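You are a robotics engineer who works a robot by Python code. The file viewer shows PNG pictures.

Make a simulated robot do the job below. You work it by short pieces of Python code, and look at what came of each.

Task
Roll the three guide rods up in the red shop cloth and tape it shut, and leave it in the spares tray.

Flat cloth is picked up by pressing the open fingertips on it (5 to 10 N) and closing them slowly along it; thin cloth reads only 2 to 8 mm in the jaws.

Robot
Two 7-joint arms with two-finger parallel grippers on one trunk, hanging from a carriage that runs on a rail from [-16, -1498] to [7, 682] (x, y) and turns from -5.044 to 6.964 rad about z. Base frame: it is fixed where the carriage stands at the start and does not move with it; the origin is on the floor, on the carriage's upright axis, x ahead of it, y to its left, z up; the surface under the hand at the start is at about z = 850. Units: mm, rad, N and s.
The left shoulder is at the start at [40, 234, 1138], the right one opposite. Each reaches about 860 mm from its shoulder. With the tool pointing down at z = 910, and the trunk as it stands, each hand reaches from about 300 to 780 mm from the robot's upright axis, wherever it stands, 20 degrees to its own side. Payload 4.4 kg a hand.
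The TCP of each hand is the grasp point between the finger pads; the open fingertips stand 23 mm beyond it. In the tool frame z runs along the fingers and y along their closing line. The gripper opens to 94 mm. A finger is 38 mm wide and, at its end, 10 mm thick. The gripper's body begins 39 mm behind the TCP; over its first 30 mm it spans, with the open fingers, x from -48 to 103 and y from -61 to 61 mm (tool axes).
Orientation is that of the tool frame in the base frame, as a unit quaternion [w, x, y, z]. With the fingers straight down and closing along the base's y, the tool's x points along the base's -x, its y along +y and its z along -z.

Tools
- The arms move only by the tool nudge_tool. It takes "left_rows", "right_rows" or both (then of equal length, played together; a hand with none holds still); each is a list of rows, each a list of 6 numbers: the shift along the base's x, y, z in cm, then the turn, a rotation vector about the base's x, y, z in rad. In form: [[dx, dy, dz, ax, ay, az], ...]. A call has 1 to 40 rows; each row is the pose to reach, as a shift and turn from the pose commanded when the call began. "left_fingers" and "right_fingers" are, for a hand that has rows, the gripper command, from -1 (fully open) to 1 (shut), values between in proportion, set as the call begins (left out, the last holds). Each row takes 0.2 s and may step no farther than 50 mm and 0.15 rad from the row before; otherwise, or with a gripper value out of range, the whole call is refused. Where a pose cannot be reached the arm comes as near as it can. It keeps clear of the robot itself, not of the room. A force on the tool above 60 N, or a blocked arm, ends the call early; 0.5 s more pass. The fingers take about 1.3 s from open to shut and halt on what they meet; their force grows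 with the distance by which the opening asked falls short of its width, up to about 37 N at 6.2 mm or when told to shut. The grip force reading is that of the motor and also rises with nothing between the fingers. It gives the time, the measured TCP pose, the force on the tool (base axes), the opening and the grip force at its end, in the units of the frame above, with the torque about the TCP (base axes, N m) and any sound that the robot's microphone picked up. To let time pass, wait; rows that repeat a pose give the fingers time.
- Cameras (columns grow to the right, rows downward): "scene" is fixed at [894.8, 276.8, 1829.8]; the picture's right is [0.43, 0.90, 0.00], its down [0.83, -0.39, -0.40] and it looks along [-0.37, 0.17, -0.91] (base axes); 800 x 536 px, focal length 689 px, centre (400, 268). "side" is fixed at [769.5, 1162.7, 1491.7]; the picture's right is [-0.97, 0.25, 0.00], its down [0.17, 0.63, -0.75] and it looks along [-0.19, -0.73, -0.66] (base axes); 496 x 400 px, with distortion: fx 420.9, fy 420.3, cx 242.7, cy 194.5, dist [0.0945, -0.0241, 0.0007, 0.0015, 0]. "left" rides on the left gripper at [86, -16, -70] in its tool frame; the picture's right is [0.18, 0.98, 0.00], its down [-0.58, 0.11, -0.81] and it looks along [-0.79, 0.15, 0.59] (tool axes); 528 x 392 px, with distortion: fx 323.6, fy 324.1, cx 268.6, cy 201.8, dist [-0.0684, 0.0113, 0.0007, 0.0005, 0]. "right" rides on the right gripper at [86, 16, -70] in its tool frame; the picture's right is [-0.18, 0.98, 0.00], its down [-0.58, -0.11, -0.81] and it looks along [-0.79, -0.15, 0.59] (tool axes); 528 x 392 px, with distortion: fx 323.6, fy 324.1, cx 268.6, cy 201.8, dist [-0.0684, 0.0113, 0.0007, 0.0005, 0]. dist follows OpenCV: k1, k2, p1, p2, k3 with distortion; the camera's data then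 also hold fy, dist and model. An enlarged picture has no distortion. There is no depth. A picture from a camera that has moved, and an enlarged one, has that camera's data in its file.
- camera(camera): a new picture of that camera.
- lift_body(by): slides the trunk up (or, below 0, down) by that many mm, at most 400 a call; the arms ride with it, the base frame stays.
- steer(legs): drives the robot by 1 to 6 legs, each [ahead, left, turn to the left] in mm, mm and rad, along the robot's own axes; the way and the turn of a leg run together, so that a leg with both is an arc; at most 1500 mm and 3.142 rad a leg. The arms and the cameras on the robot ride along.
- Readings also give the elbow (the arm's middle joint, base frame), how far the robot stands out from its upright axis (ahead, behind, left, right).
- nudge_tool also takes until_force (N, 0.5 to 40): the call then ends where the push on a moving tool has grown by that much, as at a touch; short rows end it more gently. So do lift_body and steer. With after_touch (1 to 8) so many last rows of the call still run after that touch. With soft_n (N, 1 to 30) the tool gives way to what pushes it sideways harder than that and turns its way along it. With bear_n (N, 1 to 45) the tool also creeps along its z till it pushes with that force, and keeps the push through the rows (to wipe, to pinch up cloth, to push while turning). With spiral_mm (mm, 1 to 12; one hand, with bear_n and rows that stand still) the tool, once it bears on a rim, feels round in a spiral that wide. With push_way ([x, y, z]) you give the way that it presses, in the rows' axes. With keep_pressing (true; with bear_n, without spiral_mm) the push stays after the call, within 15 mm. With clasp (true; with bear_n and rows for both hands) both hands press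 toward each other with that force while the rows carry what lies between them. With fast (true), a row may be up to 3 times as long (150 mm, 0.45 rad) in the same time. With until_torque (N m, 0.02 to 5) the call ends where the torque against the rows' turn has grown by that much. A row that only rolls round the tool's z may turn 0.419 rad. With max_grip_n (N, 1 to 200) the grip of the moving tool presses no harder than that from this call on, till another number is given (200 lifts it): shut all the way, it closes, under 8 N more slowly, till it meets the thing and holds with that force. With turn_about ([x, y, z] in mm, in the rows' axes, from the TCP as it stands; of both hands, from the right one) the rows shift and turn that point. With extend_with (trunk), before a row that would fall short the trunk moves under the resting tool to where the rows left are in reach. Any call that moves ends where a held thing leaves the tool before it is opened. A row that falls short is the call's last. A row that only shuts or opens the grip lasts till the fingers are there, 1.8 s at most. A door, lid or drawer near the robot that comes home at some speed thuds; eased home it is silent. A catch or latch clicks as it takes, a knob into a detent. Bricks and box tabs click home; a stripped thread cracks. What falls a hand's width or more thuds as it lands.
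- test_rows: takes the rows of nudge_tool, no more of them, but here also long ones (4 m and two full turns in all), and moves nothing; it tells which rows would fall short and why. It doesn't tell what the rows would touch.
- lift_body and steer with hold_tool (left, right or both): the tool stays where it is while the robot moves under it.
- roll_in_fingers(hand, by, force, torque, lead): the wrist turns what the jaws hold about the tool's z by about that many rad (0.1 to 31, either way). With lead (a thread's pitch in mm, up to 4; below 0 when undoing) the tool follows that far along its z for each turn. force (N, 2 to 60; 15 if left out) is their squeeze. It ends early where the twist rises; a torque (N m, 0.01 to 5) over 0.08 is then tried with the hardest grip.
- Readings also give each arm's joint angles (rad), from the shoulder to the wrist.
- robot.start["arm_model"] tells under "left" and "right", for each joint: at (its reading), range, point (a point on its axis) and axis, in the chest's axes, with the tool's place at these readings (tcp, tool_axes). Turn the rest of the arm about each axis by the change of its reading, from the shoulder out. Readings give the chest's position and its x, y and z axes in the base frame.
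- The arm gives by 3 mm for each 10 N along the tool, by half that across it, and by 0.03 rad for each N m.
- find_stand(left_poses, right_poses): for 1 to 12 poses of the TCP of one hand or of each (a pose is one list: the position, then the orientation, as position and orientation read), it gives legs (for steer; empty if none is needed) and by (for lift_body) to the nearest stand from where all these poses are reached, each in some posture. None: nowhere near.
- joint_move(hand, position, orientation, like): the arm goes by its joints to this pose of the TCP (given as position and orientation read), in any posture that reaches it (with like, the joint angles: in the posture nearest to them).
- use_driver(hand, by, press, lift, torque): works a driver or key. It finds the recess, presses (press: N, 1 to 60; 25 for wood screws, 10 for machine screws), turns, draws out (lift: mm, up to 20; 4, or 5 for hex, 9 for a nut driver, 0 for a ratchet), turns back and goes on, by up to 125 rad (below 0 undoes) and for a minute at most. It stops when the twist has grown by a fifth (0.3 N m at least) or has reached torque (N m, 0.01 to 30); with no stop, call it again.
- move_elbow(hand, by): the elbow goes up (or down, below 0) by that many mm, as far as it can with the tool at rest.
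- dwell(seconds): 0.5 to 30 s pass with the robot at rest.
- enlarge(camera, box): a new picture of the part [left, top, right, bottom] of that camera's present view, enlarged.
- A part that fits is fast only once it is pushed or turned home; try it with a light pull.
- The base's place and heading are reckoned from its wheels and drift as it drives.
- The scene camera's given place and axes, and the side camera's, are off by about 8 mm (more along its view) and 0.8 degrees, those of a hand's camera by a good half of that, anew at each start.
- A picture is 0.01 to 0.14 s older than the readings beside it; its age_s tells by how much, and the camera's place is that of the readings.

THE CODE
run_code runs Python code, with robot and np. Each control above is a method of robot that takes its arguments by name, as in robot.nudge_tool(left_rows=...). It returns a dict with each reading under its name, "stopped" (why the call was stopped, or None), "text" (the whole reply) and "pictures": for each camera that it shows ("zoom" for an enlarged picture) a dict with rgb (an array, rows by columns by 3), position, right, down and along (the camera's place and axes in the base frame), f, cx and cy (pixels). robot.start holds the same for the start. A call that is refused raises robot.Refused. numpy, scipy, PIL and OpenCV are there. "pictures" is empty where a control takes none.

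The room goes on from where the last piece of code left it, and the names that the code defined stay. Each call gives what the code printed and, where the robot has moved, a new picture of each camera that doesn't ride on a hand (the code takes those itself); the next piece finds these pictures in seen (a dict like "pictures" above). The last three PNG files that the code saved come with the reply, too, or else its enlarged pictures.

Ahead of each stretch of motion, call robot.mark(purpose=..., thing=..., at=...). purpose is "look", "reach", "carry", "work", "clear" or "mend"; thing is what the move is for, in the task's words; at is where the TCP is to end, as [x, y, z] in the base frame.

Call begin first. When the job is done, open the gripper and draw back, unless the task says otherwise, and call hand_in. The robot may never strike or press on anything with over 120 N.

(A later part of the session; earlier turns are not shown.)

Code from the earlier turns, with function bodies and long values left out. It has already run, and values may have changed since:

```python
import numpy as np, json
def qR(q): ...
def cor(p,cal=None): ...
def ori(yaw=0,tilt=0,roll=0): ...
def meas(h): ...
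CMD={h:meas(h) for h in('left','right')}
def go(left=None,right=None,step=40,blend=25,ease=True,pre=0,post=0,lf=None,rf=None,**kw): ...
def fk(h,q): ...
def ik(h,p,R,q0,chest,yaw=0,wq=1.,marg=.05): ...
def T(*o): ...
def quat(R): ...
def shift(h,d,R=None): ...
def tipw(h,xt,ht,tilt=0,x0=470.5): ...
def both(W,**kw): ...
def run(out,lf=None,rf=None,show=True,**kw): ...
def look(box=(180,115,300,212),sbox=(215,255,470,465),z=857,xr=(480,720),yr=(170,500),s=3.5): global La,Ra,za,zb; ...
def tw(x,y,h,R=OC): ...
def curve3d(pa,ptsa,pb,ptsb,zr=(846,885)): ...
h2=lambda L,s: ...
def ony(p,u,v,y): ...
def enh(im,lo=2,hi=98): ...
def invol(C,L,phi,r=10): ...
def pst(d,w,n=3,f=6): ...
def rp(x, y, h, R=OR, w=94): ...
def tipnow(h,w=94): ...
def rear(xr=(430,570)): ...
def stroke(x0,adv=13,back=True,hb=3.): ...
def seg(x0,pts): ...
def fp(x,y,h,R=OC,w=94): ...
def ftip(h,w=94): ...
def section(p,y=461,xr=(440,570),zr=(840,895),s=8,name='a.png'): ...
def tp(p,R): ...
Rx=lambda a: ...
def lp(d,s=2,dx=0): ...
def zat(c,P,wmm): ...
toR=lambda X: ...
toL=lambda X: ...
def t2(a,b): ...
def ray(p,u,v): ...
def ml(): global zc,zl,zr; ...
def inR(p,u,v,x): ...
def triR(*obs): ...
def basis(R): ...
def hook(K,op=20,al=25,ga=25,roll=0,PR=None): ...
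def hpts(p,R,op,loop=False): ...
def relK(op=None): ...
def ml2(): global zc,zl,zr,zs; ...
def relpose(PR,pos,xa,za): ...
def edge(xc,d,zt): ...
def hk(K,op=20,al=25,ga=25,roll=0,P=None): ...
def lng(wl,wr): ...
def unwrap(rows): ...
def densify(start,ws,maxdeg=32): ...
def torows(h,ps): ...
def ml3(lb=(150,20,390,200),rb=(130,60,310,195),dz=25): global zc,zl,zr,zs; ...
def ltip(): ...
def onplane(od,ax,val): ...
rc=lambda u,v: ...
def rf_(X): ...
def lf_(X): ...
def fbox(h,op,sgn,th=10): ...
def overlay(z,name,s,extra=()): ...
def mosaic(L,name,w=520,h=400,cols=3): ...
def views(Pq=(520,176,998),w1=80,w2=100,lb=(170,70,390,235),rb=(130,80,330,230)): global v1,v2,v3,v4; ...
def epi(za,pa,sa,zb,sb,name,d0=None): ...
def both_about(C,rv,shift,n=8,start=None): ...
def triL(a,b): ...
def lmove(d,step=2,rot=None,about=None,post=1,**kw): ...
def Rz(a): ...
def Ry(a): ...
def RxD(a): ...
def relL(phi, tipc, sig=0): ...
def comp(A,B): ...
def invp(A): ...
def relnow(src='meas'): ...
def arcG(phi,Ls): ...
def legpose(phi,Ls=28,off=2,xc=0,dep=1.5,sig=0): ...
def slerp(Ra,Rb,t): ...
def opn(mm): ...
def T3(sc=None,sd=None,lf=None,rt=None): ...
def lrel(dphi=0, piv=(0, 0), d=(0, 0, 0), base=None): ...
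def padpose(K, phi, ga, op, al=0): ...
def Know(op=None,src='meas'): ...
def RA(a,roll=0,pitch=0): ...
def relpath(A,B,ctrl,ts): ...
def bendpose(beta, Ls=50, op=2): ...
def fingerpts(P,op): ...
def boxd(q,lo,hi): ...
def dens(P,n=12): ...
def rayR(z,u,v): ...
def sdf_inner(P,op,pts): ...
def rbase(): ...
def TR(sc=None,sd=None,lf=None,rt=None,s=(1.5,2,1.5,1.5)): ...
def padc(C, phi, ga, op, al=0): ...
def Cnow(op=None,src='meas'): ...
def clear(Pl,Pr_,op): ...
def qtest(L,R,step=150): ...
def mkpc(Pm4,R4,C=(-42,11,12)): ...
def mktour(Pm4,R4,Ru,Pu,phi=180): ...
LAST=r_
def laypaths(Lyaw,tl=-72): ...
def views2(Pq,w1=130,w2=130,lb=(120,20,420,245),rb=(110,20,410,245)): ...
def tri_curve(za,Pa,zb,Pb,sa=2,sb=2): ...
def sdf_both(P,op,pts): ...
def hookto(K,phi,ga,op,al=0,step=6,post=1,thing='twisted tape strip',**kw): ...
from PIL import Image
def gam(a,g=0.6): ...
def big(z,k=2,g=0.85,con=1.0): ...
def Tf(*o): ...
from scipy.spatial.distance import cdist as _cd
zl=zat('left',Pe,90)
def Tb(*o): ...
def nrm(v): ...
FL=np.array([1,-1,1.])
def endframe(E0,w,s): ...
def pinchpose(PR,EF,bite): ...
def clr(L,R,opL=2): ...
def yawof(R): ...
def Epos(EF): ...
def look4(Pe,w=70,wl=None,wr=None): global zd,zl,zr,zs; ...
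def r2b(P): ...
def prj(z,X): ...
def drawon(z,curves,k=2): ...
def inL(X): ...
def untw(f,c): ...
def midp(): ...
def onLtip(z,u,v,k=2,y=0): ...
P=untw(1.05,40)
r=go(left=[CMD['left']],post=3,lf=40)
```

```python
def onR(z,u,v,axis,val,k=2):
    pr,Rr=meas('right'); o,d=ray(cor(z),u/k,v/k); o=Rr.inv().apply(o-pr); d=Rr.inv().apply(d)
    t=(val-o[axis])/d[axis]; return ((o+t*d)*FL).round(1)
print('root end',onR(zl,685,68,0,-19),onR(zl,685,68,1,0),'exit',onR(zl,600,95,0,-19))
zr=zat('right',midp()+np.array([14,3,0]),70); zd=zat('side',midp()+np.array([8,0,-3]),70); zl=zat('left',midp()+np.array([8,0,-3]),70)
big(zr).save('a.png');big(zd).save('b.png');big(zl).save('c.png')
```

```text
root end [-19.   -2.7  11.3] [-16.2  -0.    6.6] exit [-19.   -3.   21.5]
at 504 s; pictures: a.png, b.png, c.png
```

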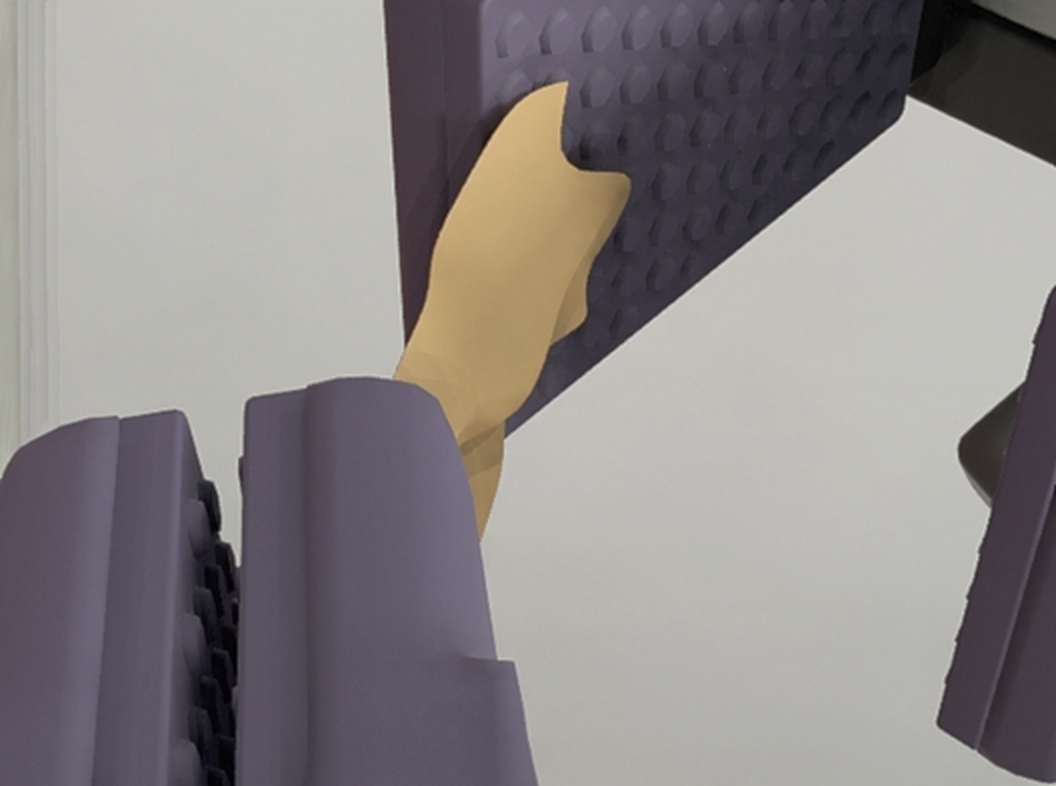

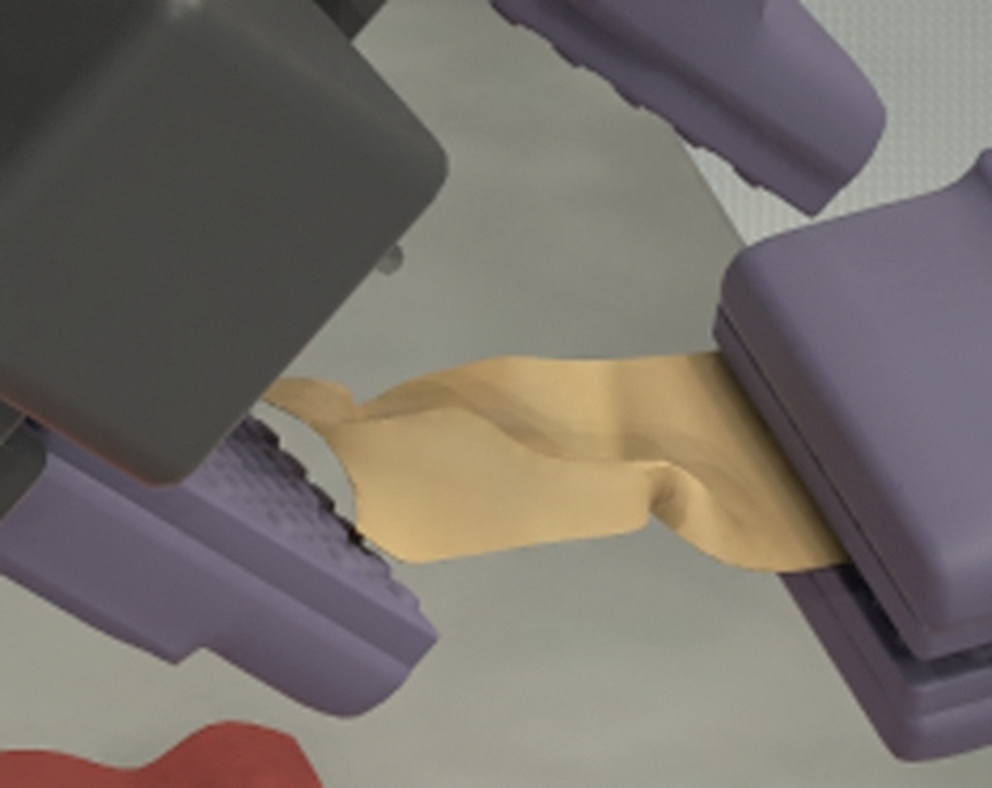

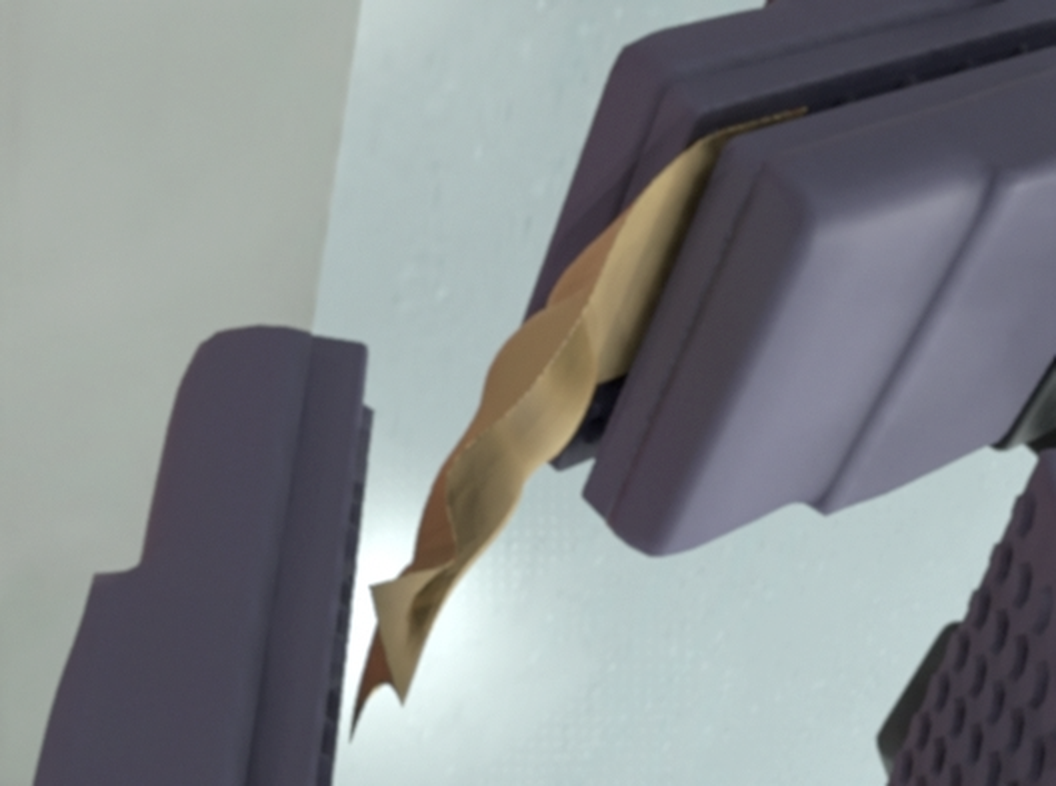

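```python
ZT=849.3
pL,RL=CMD['left'];pR,RR=CMD['right']
W1=(pL+RL.apply([0,-5,-26]),RL)
LS=tp(np.array([541,325,ZT+75]),ori(178))
RS=tp(np.array([442,334,ZT+45]),ori(-2,-72))
Lw=[W1,LS]; Rw=[(pR+np.array([-2,0,-3.]),RR),RS]
print(qtest(Lw,Rw))
for s in np.linspace(0,1,7):
    L=(W1[0]*(1-s)+LS[0]*s,slerp(W1[1],LS[1],s)); R=(pR*(1-s)+RS[0]*s,slerp(RR,RS[1],s))
    strip=R[0]+R[1].apply(np.array([[x,-(-0.38*(z-23)),z] for x in (-19,-7,5) for z in (30,45,60,77)]))
    print(round(s,2),clr(L,R,80),_cd(hpts(L[0],L[1],80),strip).min().round(1),_cd(hpts(L[0],L[1],45),strip).min().round(1))
```

```text
every row is in reach
0.0 61.4 24.2 14.3
0.17 56.4 33.6 21.6
0.33 52.5 43.2 30.1
0.5 47.4 41.7 31.6
0.67 43.8 36.8 29.5
0.83 43.5 31.2 29.7
1.0 47.0 27.3 28.1
at 504 s; pictures: scene, side
```

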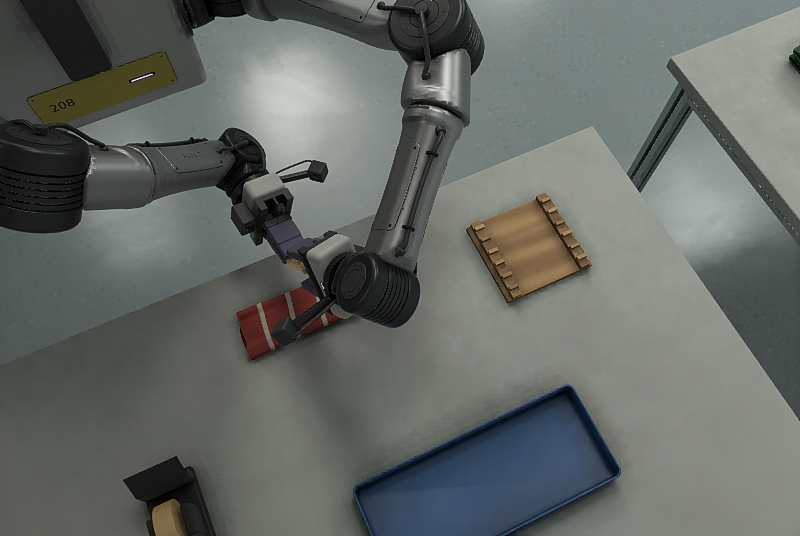

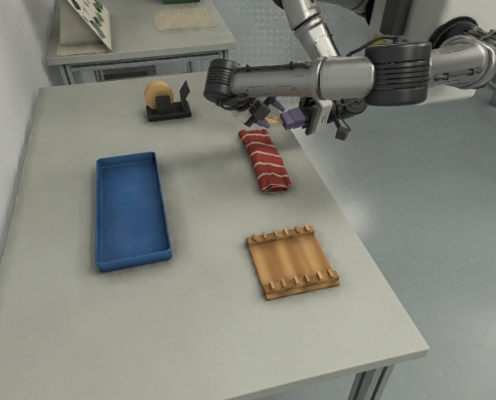

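```python
robot.mark(purpose='carry',thing='tape strip to the roll',at=[float(v) for v in RS[0]])
r=go(left=[W1],lf=80,step=14)
r=go(left=[LS],right=[RS],step=24,post=1)
print(LAST['left_joint angles'],LAST['right_joint angles'])
Pc=np.array([478,327,ZT+30])
look4(Pc,110)
```

```text
t 505.1 stopped: None
   left [515.8, 342.4, 1004.9] cmd [ 517.5  342.6 1006.1] F [-0.5, -0.8, -1.1] T [-0.01, -0.02, 0.03] open 80.3 g 0.0
t 508.3 stopped: None
   left [539.9, 326.8, 946.7] cmd [541.  325.  947.3] F [1.4, -0.4, 0.3] T [0.0, -0.02, -0.01] open 80.3 g 0.1
   right [418.2, 336.2, 901.2] cmd [420.1 334.8 901.4] F [-0.9, -0.4, -1.2] T [-0.02, 0.01, 0.0] open 1.7 g 8.0
[2.049, 0.534, -2.187, 1.728, 1.948, -1.18, 2.527] [1.742, -0.368, -2.068, 1.798, 0.63, -1.841, -2.396]
at 509 s; pictures: scene, side, a.png, b.png, c.png
```

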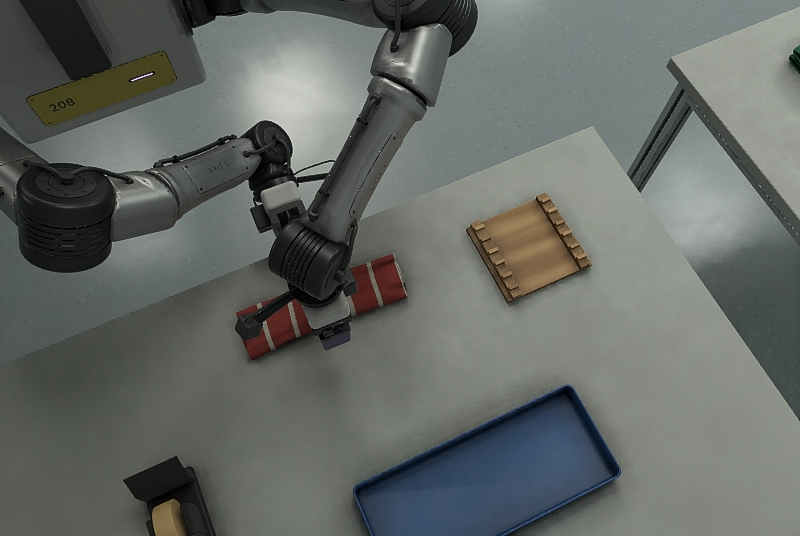

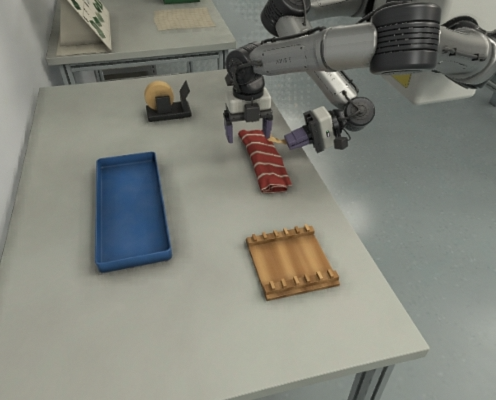

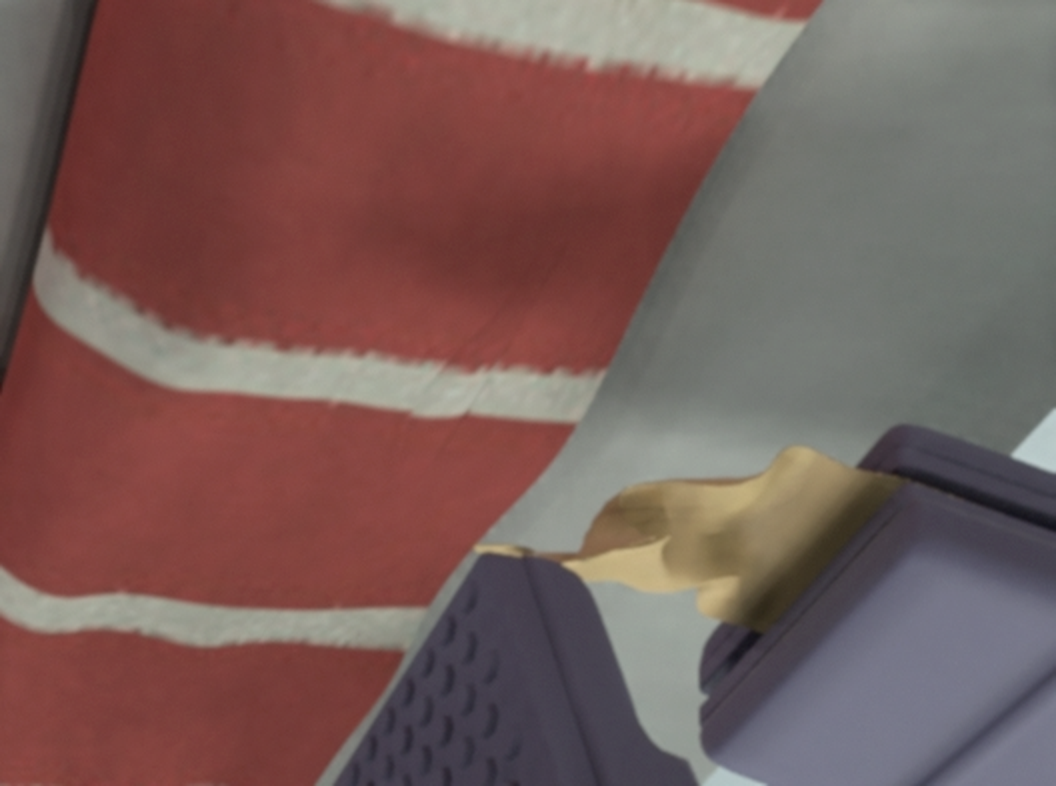

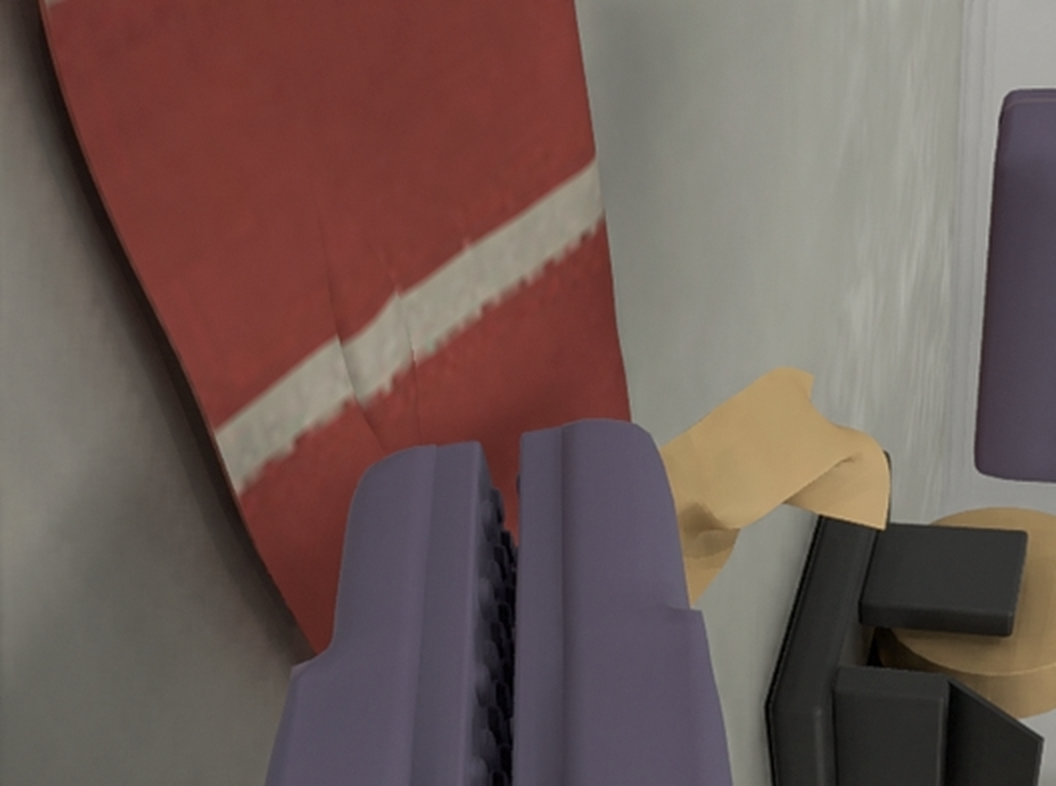

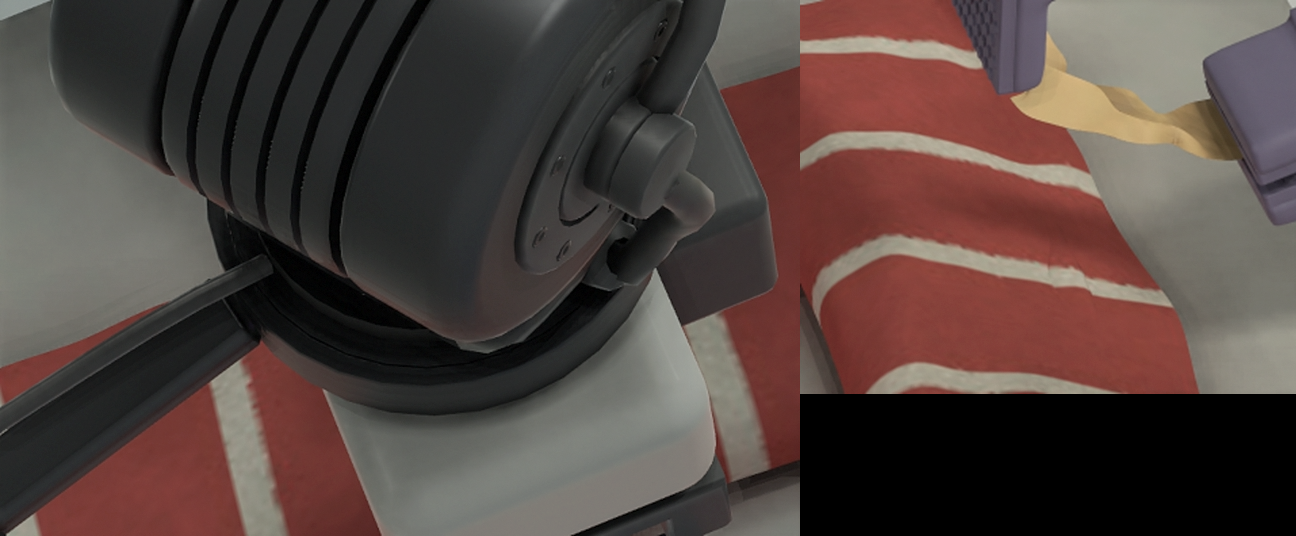

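```python
Pc=np.array([475,327,ZT+50])
zl=zat('left',Pc,70); zr=zat('right',Pc+np.array([8,0,3]),60); zd=zat('side',Pc,75)
big(zl).save('a.png');big(zr).save('b.png');big(zd).save('c.png')
```

```text
at 512 s; pictures: a.png, b.png, c.png
```

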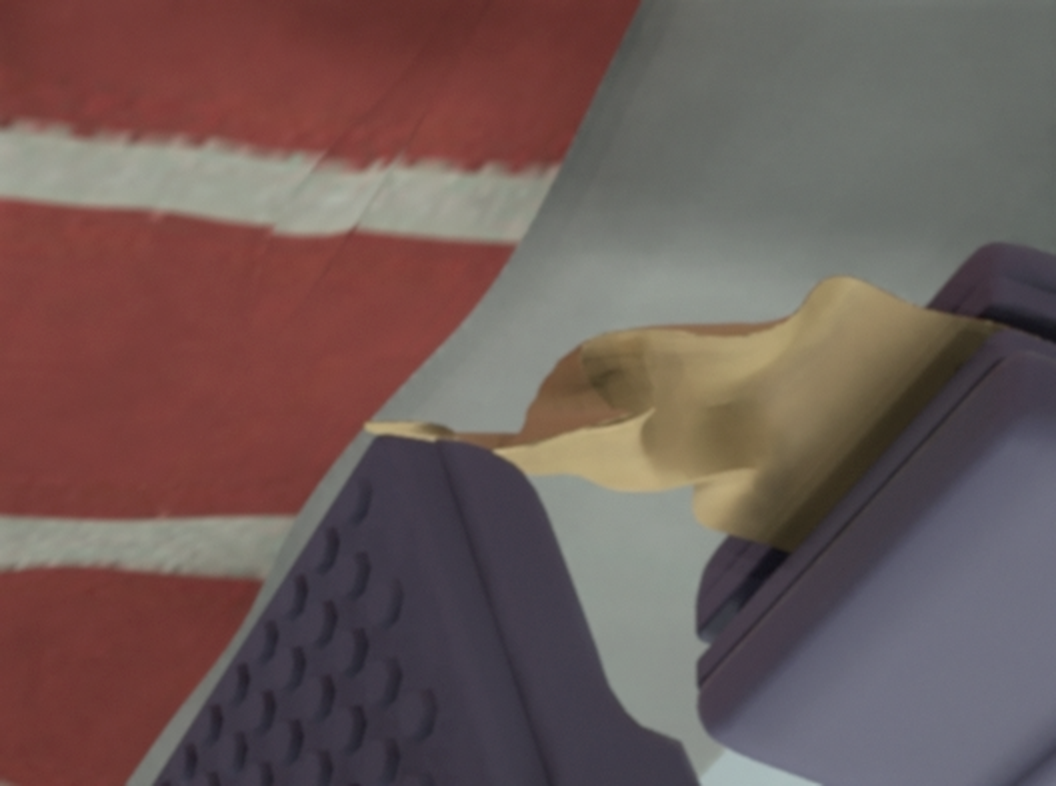

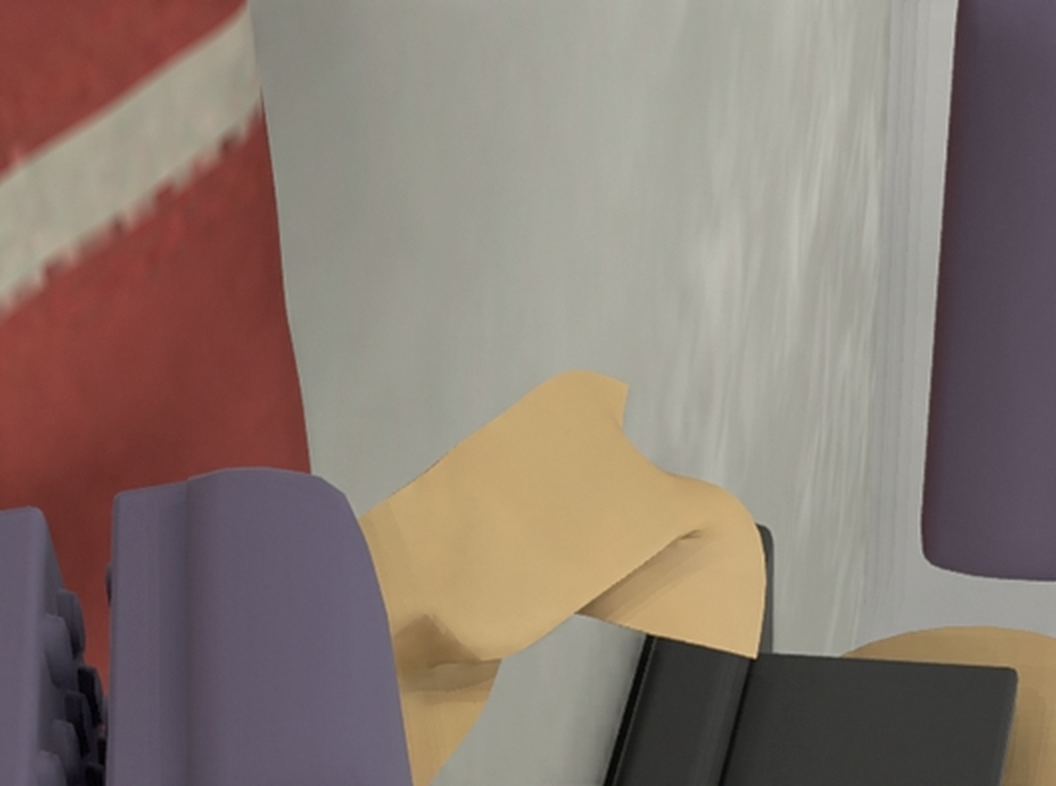

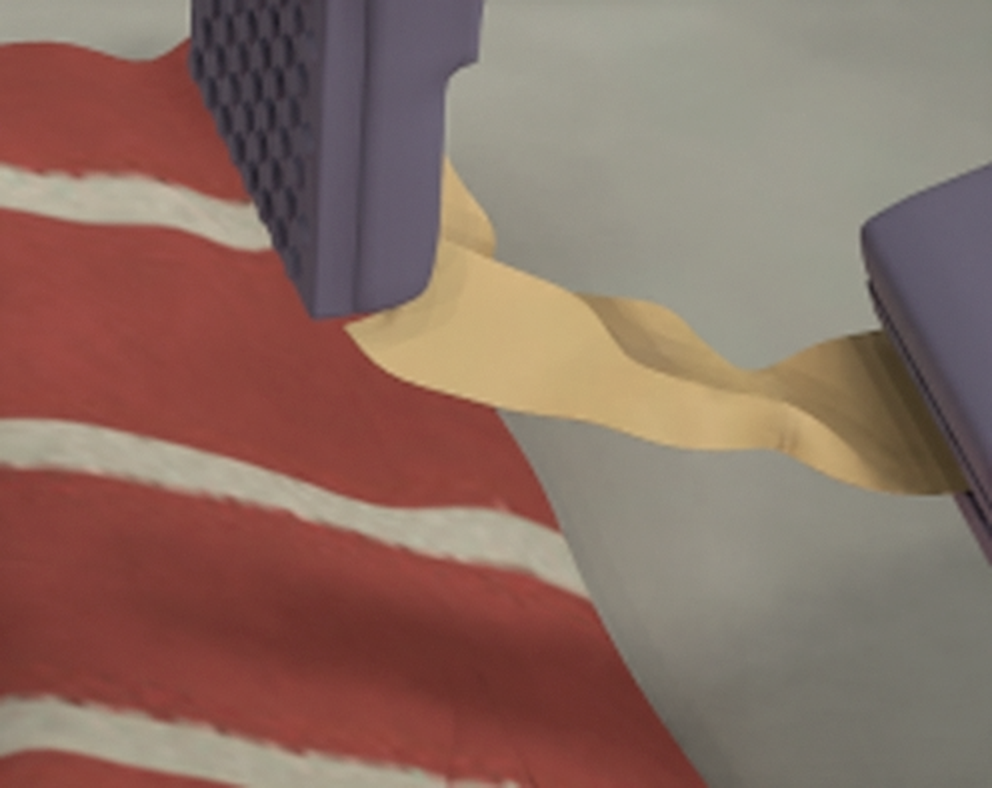

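```python
def Th(*o):
    X,e=T(*o); return (X-np.array([0,0,ZT])).round(1),e
print('Uc',Th((zr,628/2,383/2),(zd,345/2,326/2)),Th((zr,580/2,371/2),(zd,345/2,326/2)),Th((zr,580/2,371/2),(zd,385/2,372/2)))
print('Lc',Th((zr,755/2,657/2),(zl,367/2,428/2)),Th((zr,755/2,657/2),(zl,445/2,432/2)))
print('Ld',Th((zl,520/2,435/2),(zd,493/2,250/2)),Th((zl,520/2,435/2),(zr,580/2,613/2)))
print('Lhump',Th((zl,585/2,345/2),(zd,660/2,303/2)))
print('Lkink',Th((zl,835/2,278/2),(zd,850/2,337/2)))
print('Ukink',Th((zl,695/2,490/2),(zd,790/2,452/2)))
Ua=[(345,326),(385,372),(450,398),(560,418),(690,449),(790,452)]
Ub=[(628,383),(600,374),(570,372),(530,395),(460,445),(410,487),(360,517)]
for X,e in tri_curve(zd,Ua,zr,Ub): print('U',(np.array(X)-[0,0,ZT]).round(1),e)
```

```text
Uc (array([488.5, 324.4,  57.8]), [0.1, 0.1]) (array([488.5, 324.3,  56. ]), [1.5, 1.5]) (array([485.9, 327.4,  55.3]), [0.3, 0.3])
Lc (array([490.7, 311.1,  66.7]), [7.1, 7.1]) (array([486.8, 312.3,  66.7]), [5.2, 5.2])
Ld (array([477.6, 322.2,  60.1]), [2.5, 2.5]) (array([477. , 320.9,  57.6]), [3.0, 3.0])
Lhump (array([466.1, 322.5,  50.7]), [6.1, 6.1])
Lkink (array([447.1, 319.3,  42.7]), [4.9, 4.9])
Ukink (array([454.4, 335.4,  46.7]), [0.5, 0.5])
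U [488.5 324.4  57.9] 0.2
U [485.9 327.1  54.8] 0.0
U [480.5 328.   52. ] 0.0
U [472.4 331.6  51. ] 0.0
U [462.7 335.8  49.1] 0.3
U [456.3 341.4  51.4] 0.5
at 512 s; pictures: none, as the robot has not moved
```

```python
def rayline(z,u,v,k=2,t0=120,t1=200,n=9):
    o,d=ray(cor(z),u/k,v/k); return np.array([o+d*t for t in np.linspace(t0,t1,n)])
cv=[(rayline(zr,755,657),(0,0,255)),(rayline(zr,580,613),(0,200,0)),(rayline(zr,730,495),(255,0,255)),(rayline(zr,628,383),(255,255,0)),(rayline(zr,500,660),(0,255,255))]
print((rayline(zr,755,657)-[0,0,ZT]).round(1))
Image.fromarray(drawon(zl,cv)).save('a.png');Image.fromarray(drawon(zd,cv)).save('b.png')
pm,Rm=meas('left'); print(prj(zl,pm+Rm.apply([[19,40.15,23],[-19,40.15,23]]))*2)
pm,Rm=meas('right'); print(prj(zl,pm+Rm.apply([[-19,0.85,23],[19,0.85,23]]))*2, prj(zd,pm+Rm.apply([[-19,0.85,23],[19,0.85,23]]))*2)
```

```text
[[449.3 340.1  72. ]
 [456.6 333.3  70.7]
 [463.8 326.6  69.4]
 [471.1 319.8  68.2]
 [478.3 313.   66.9]
 [485.6 306.3  65.7]
 [492.8 299.5  64.4]
 [500.1 292.7  63.1]
 [507.3 286.   61.9]]
[[385.49 408.87]
 [129.52 811.28]]
[[1036.91  314.91]
 [ 716.49  665.03]] [[ 879.95  312.75]
 [1021.01  573.98]]
at 512 s; pictures: a.png, b.png
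```

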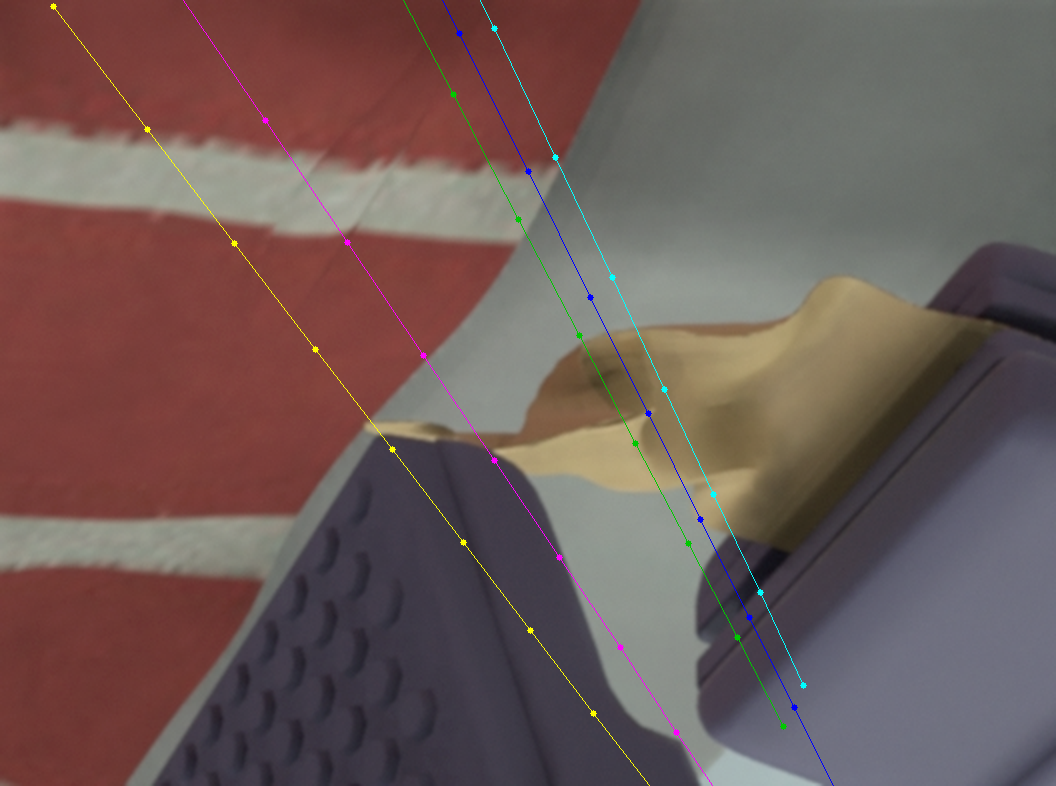

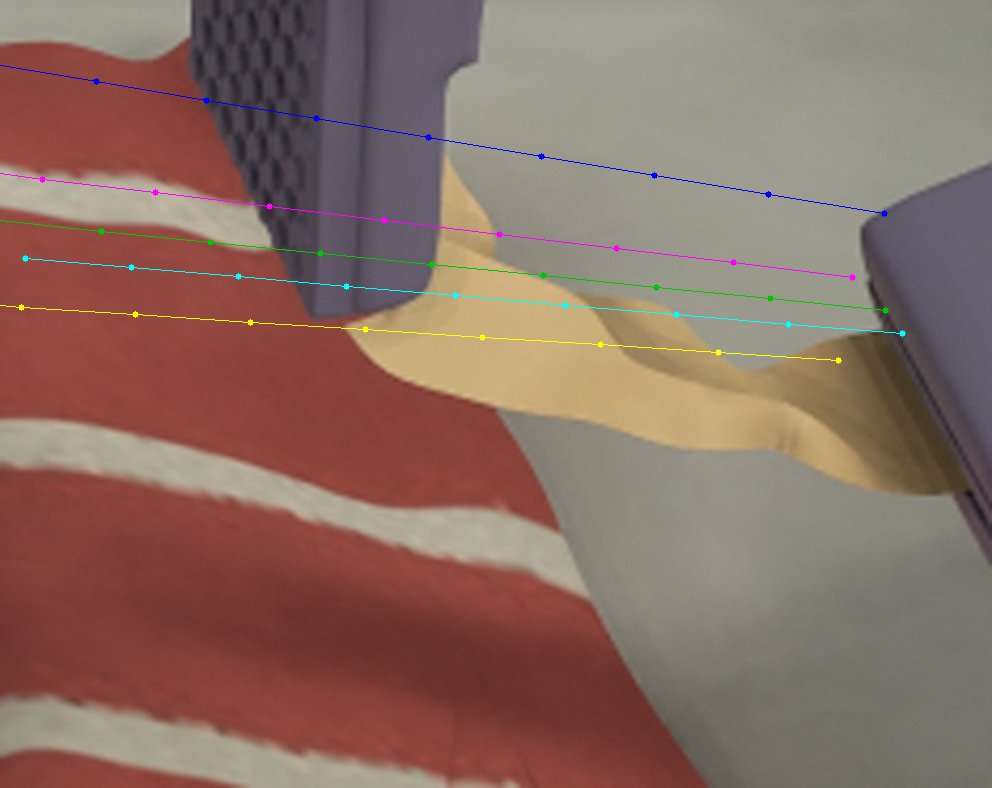

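```python
pr,Rr=meas('right')
piv=np.array([484,323,ZT+58]); Rv=Rz(13)
tgt=np.array([494.5,326,ZT+28.5])
RLay=(tgt+Rv.apply(pr-piv),Rv*Rr)
print('right tip',(RLay[0]+RLay[1].apply([0,0,23])-[0,0,ZT]).round(1))
H=hpts(RLay[0],RLay[1],2); low=H[H[:,2]<ZT+3]; print('low pts max x',low[:,0].max() if len(low) else None,'min h over table',(H[H[:,0]>385][:,2].min()-ZT).round(1))
LP=tp(np.array([537.3,323,ZT+45]),ori(178))
print(clr(LP,RLay,80),clr(tp(np.array([537.3,323,ZT+19]),ori(178)),RLay,80),qtest([LP],[RLay]))
```

```text
right tip [448.9 328.3  15.5]
low pts max x 441.3988057320459 min h over table 3.0
33.3 28.7 every row is in reach
at 512 s; pictures: scene, side
```

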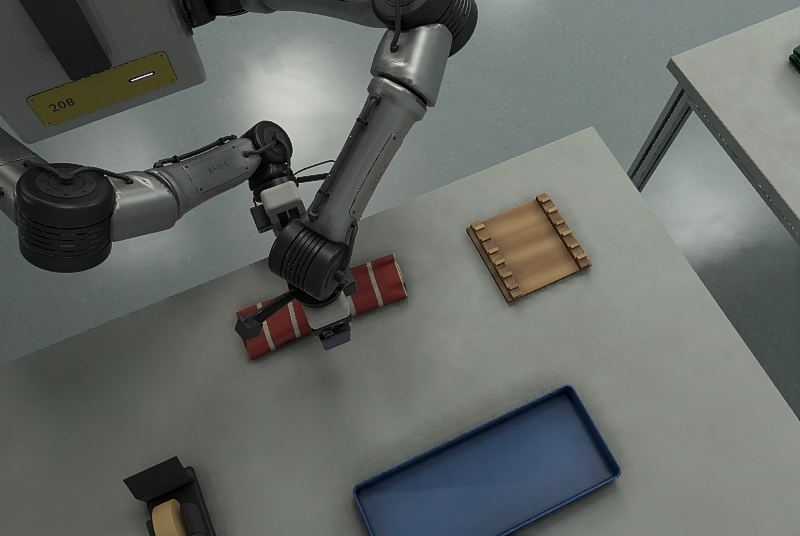

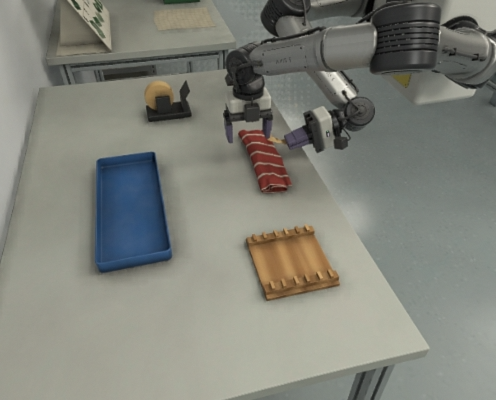

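```python
RLay=(RLay[0]+np.array([0.5,0,0.5]),RLay[1])
robot.mark(purpose='carry',thing='tape strip onto the roll',at=[float(v) for v in RLay[0]])
r=go(left=[LP],right=[RLay],step=10,post=1)
Pc=np.array([478,325,ZT+22])
zl=zat('left',Pc,80); zr=zat('right',Pc+np.array([8,0,3]),70); zd=zat('side',Pc,85)
big(zl).save('a.png');big(zr).save('b.png');big(zd).save('c.png')
```

```text
t 514.1 stopped: None
   left [534.8, 324.3, 914.9] cmd [537.3 323.  917.3] F [0.2, 0.2, 0.9] T [-0.01, 0.0, 0.0] open 80.3 g 0.1
   right [425.2, 325.1, 871.3] cmd [427.9 324.1 872.2] F [-2.3, 1.1, 2.5] T [-0.02, 0.14, -0.11] open 1.7 g 7.7
at 514 s; pictures: scene, side, a.png, b.png, c.png
```

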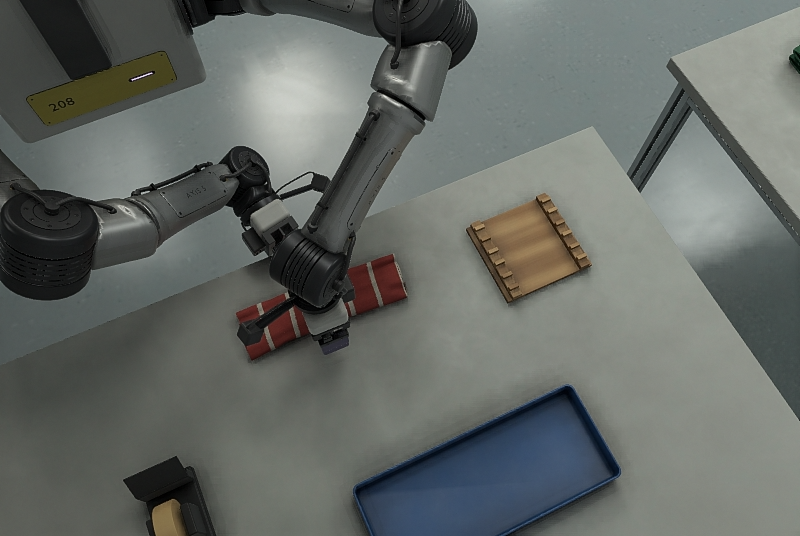

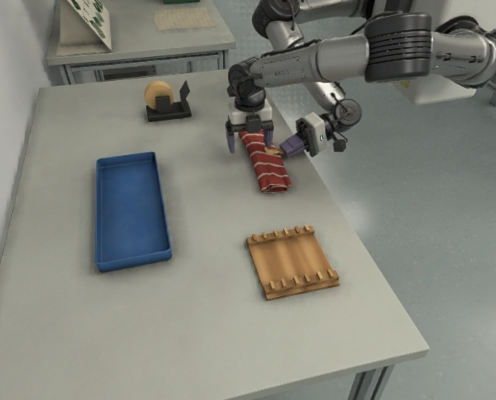

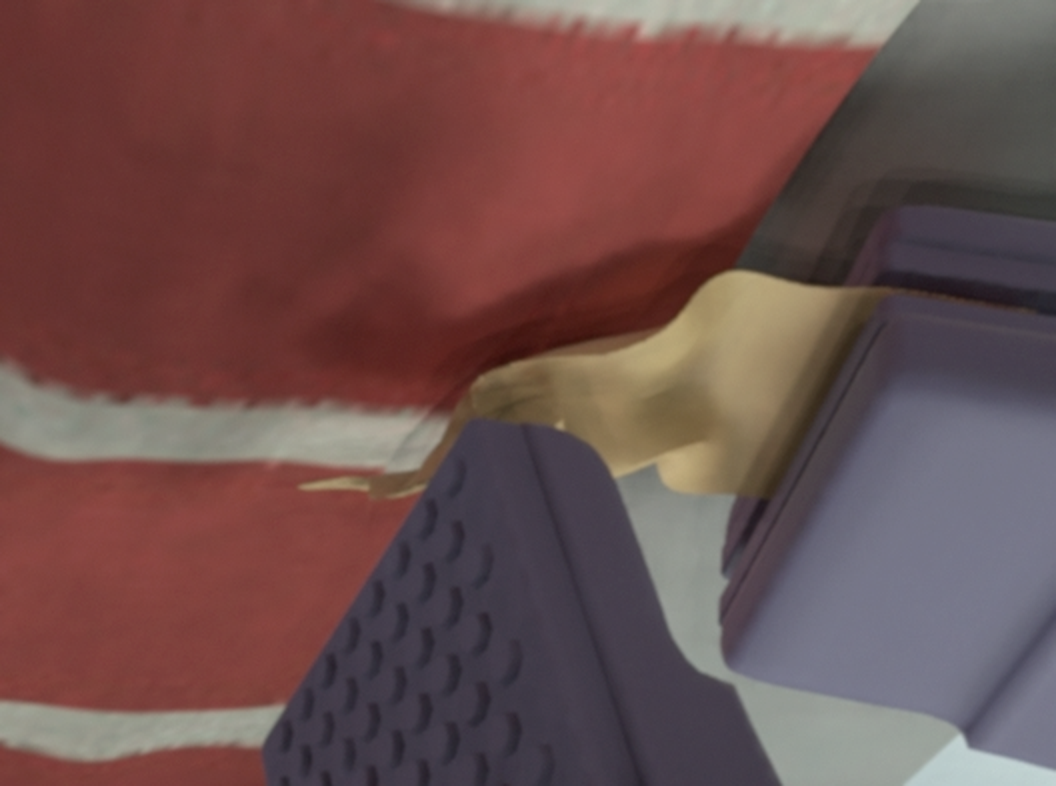

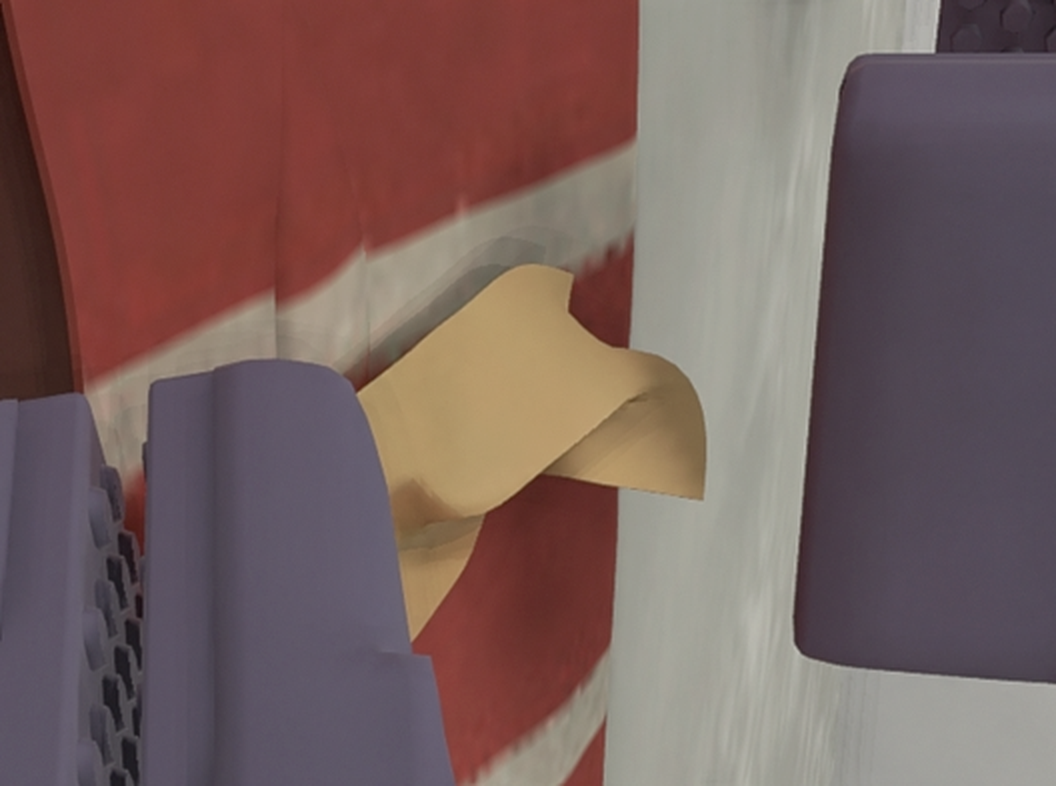

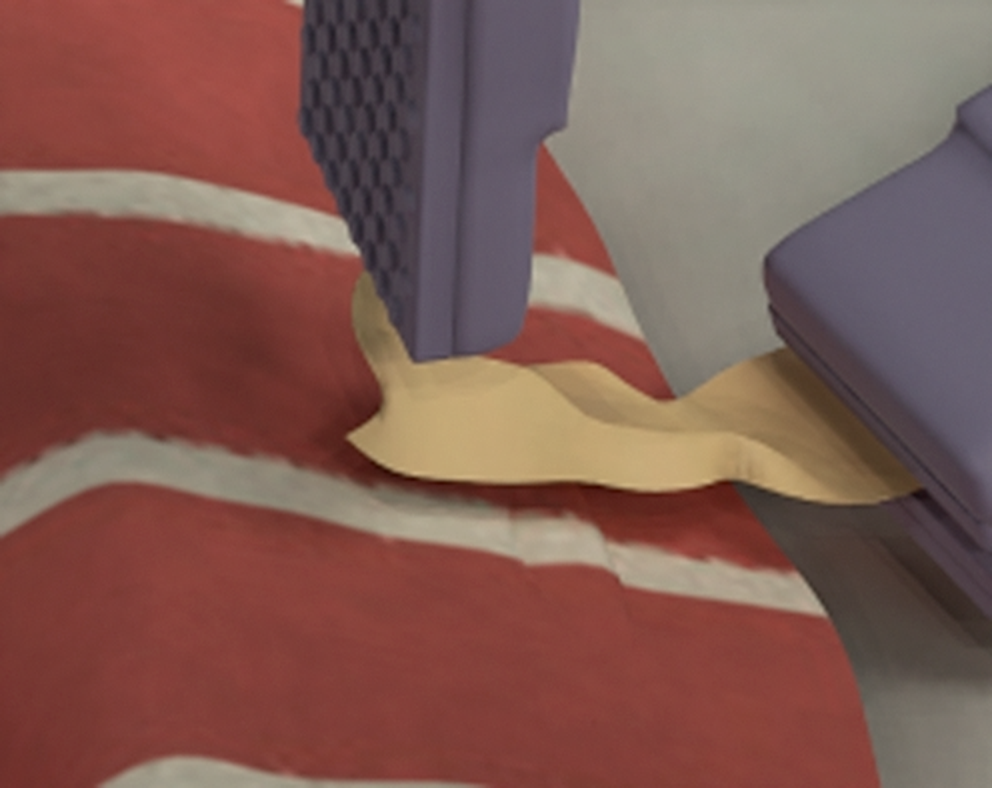

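```python
print('Uc',Th((zr,572/2,275/2),(zd,347/2,437/2)),Th((zl,298/2,488/2),(zd,347/2,437/2)),Th((zl,298/2,488/2),(zr,572/2,275/2)))
print('Lc',Th((zr,703/2,499/2),(zl,562/2,423/2)))
print('mid',Th((zr,650/2,352/2),(zd,353/2,315/2)))
pR,RR=CMD['right']; piv=np.array([494,326,ZT+25]); Rv=Rz(-6)
RLay=(piv+Rv.apply(pR-piv)+np.array([-0.3,0,1.0]),Rv*RR)
robot.mark(purpose='mend',thing='right hand off the table edge',at=[float(v) for v in RLay[0]])
r=go(right=[RLay],step=8,post=2)
print(r['right_mean force'],r['right_wrist_torque'],meas('left')[0])
zl=zat('left',Pc,80); zr=zat('right',Pc+np.array([8,0,3]),70); zd=zat('side',Pc,85)
big(zl).save('a.png');big(zr).save('b.png');big(zd).save('c.png')
```

```text
Uc (array([494.9, 330.1,  26.1]), [0.0, 0.0]) (array([495.3, 331.6,  27.3]), [0.1, 0.1]) (array([494.6, 331.1,  26.7]), [0.9, 0.9])
Lc (array([483.9, 317.2,  36.3]), [2.5, 2.5])
mid (array([492.9, 324.7,  33.1]), [1.5, 1.5])
t 516.2 stopped: None
   right [426.8, 330.1, 871.7] cmd [427.8 331.  873.2] F [0.1, 0.2, 0.5] T [0.0, 0.01, 0.01] open 1.7 g 7.8
[0.19, 0.52, 0.16] [0.0, 0.01, 0.01] [537.7 324.1 916.2]
at 516 s; pictures: scene, side, a.png, b.png, c.png
```

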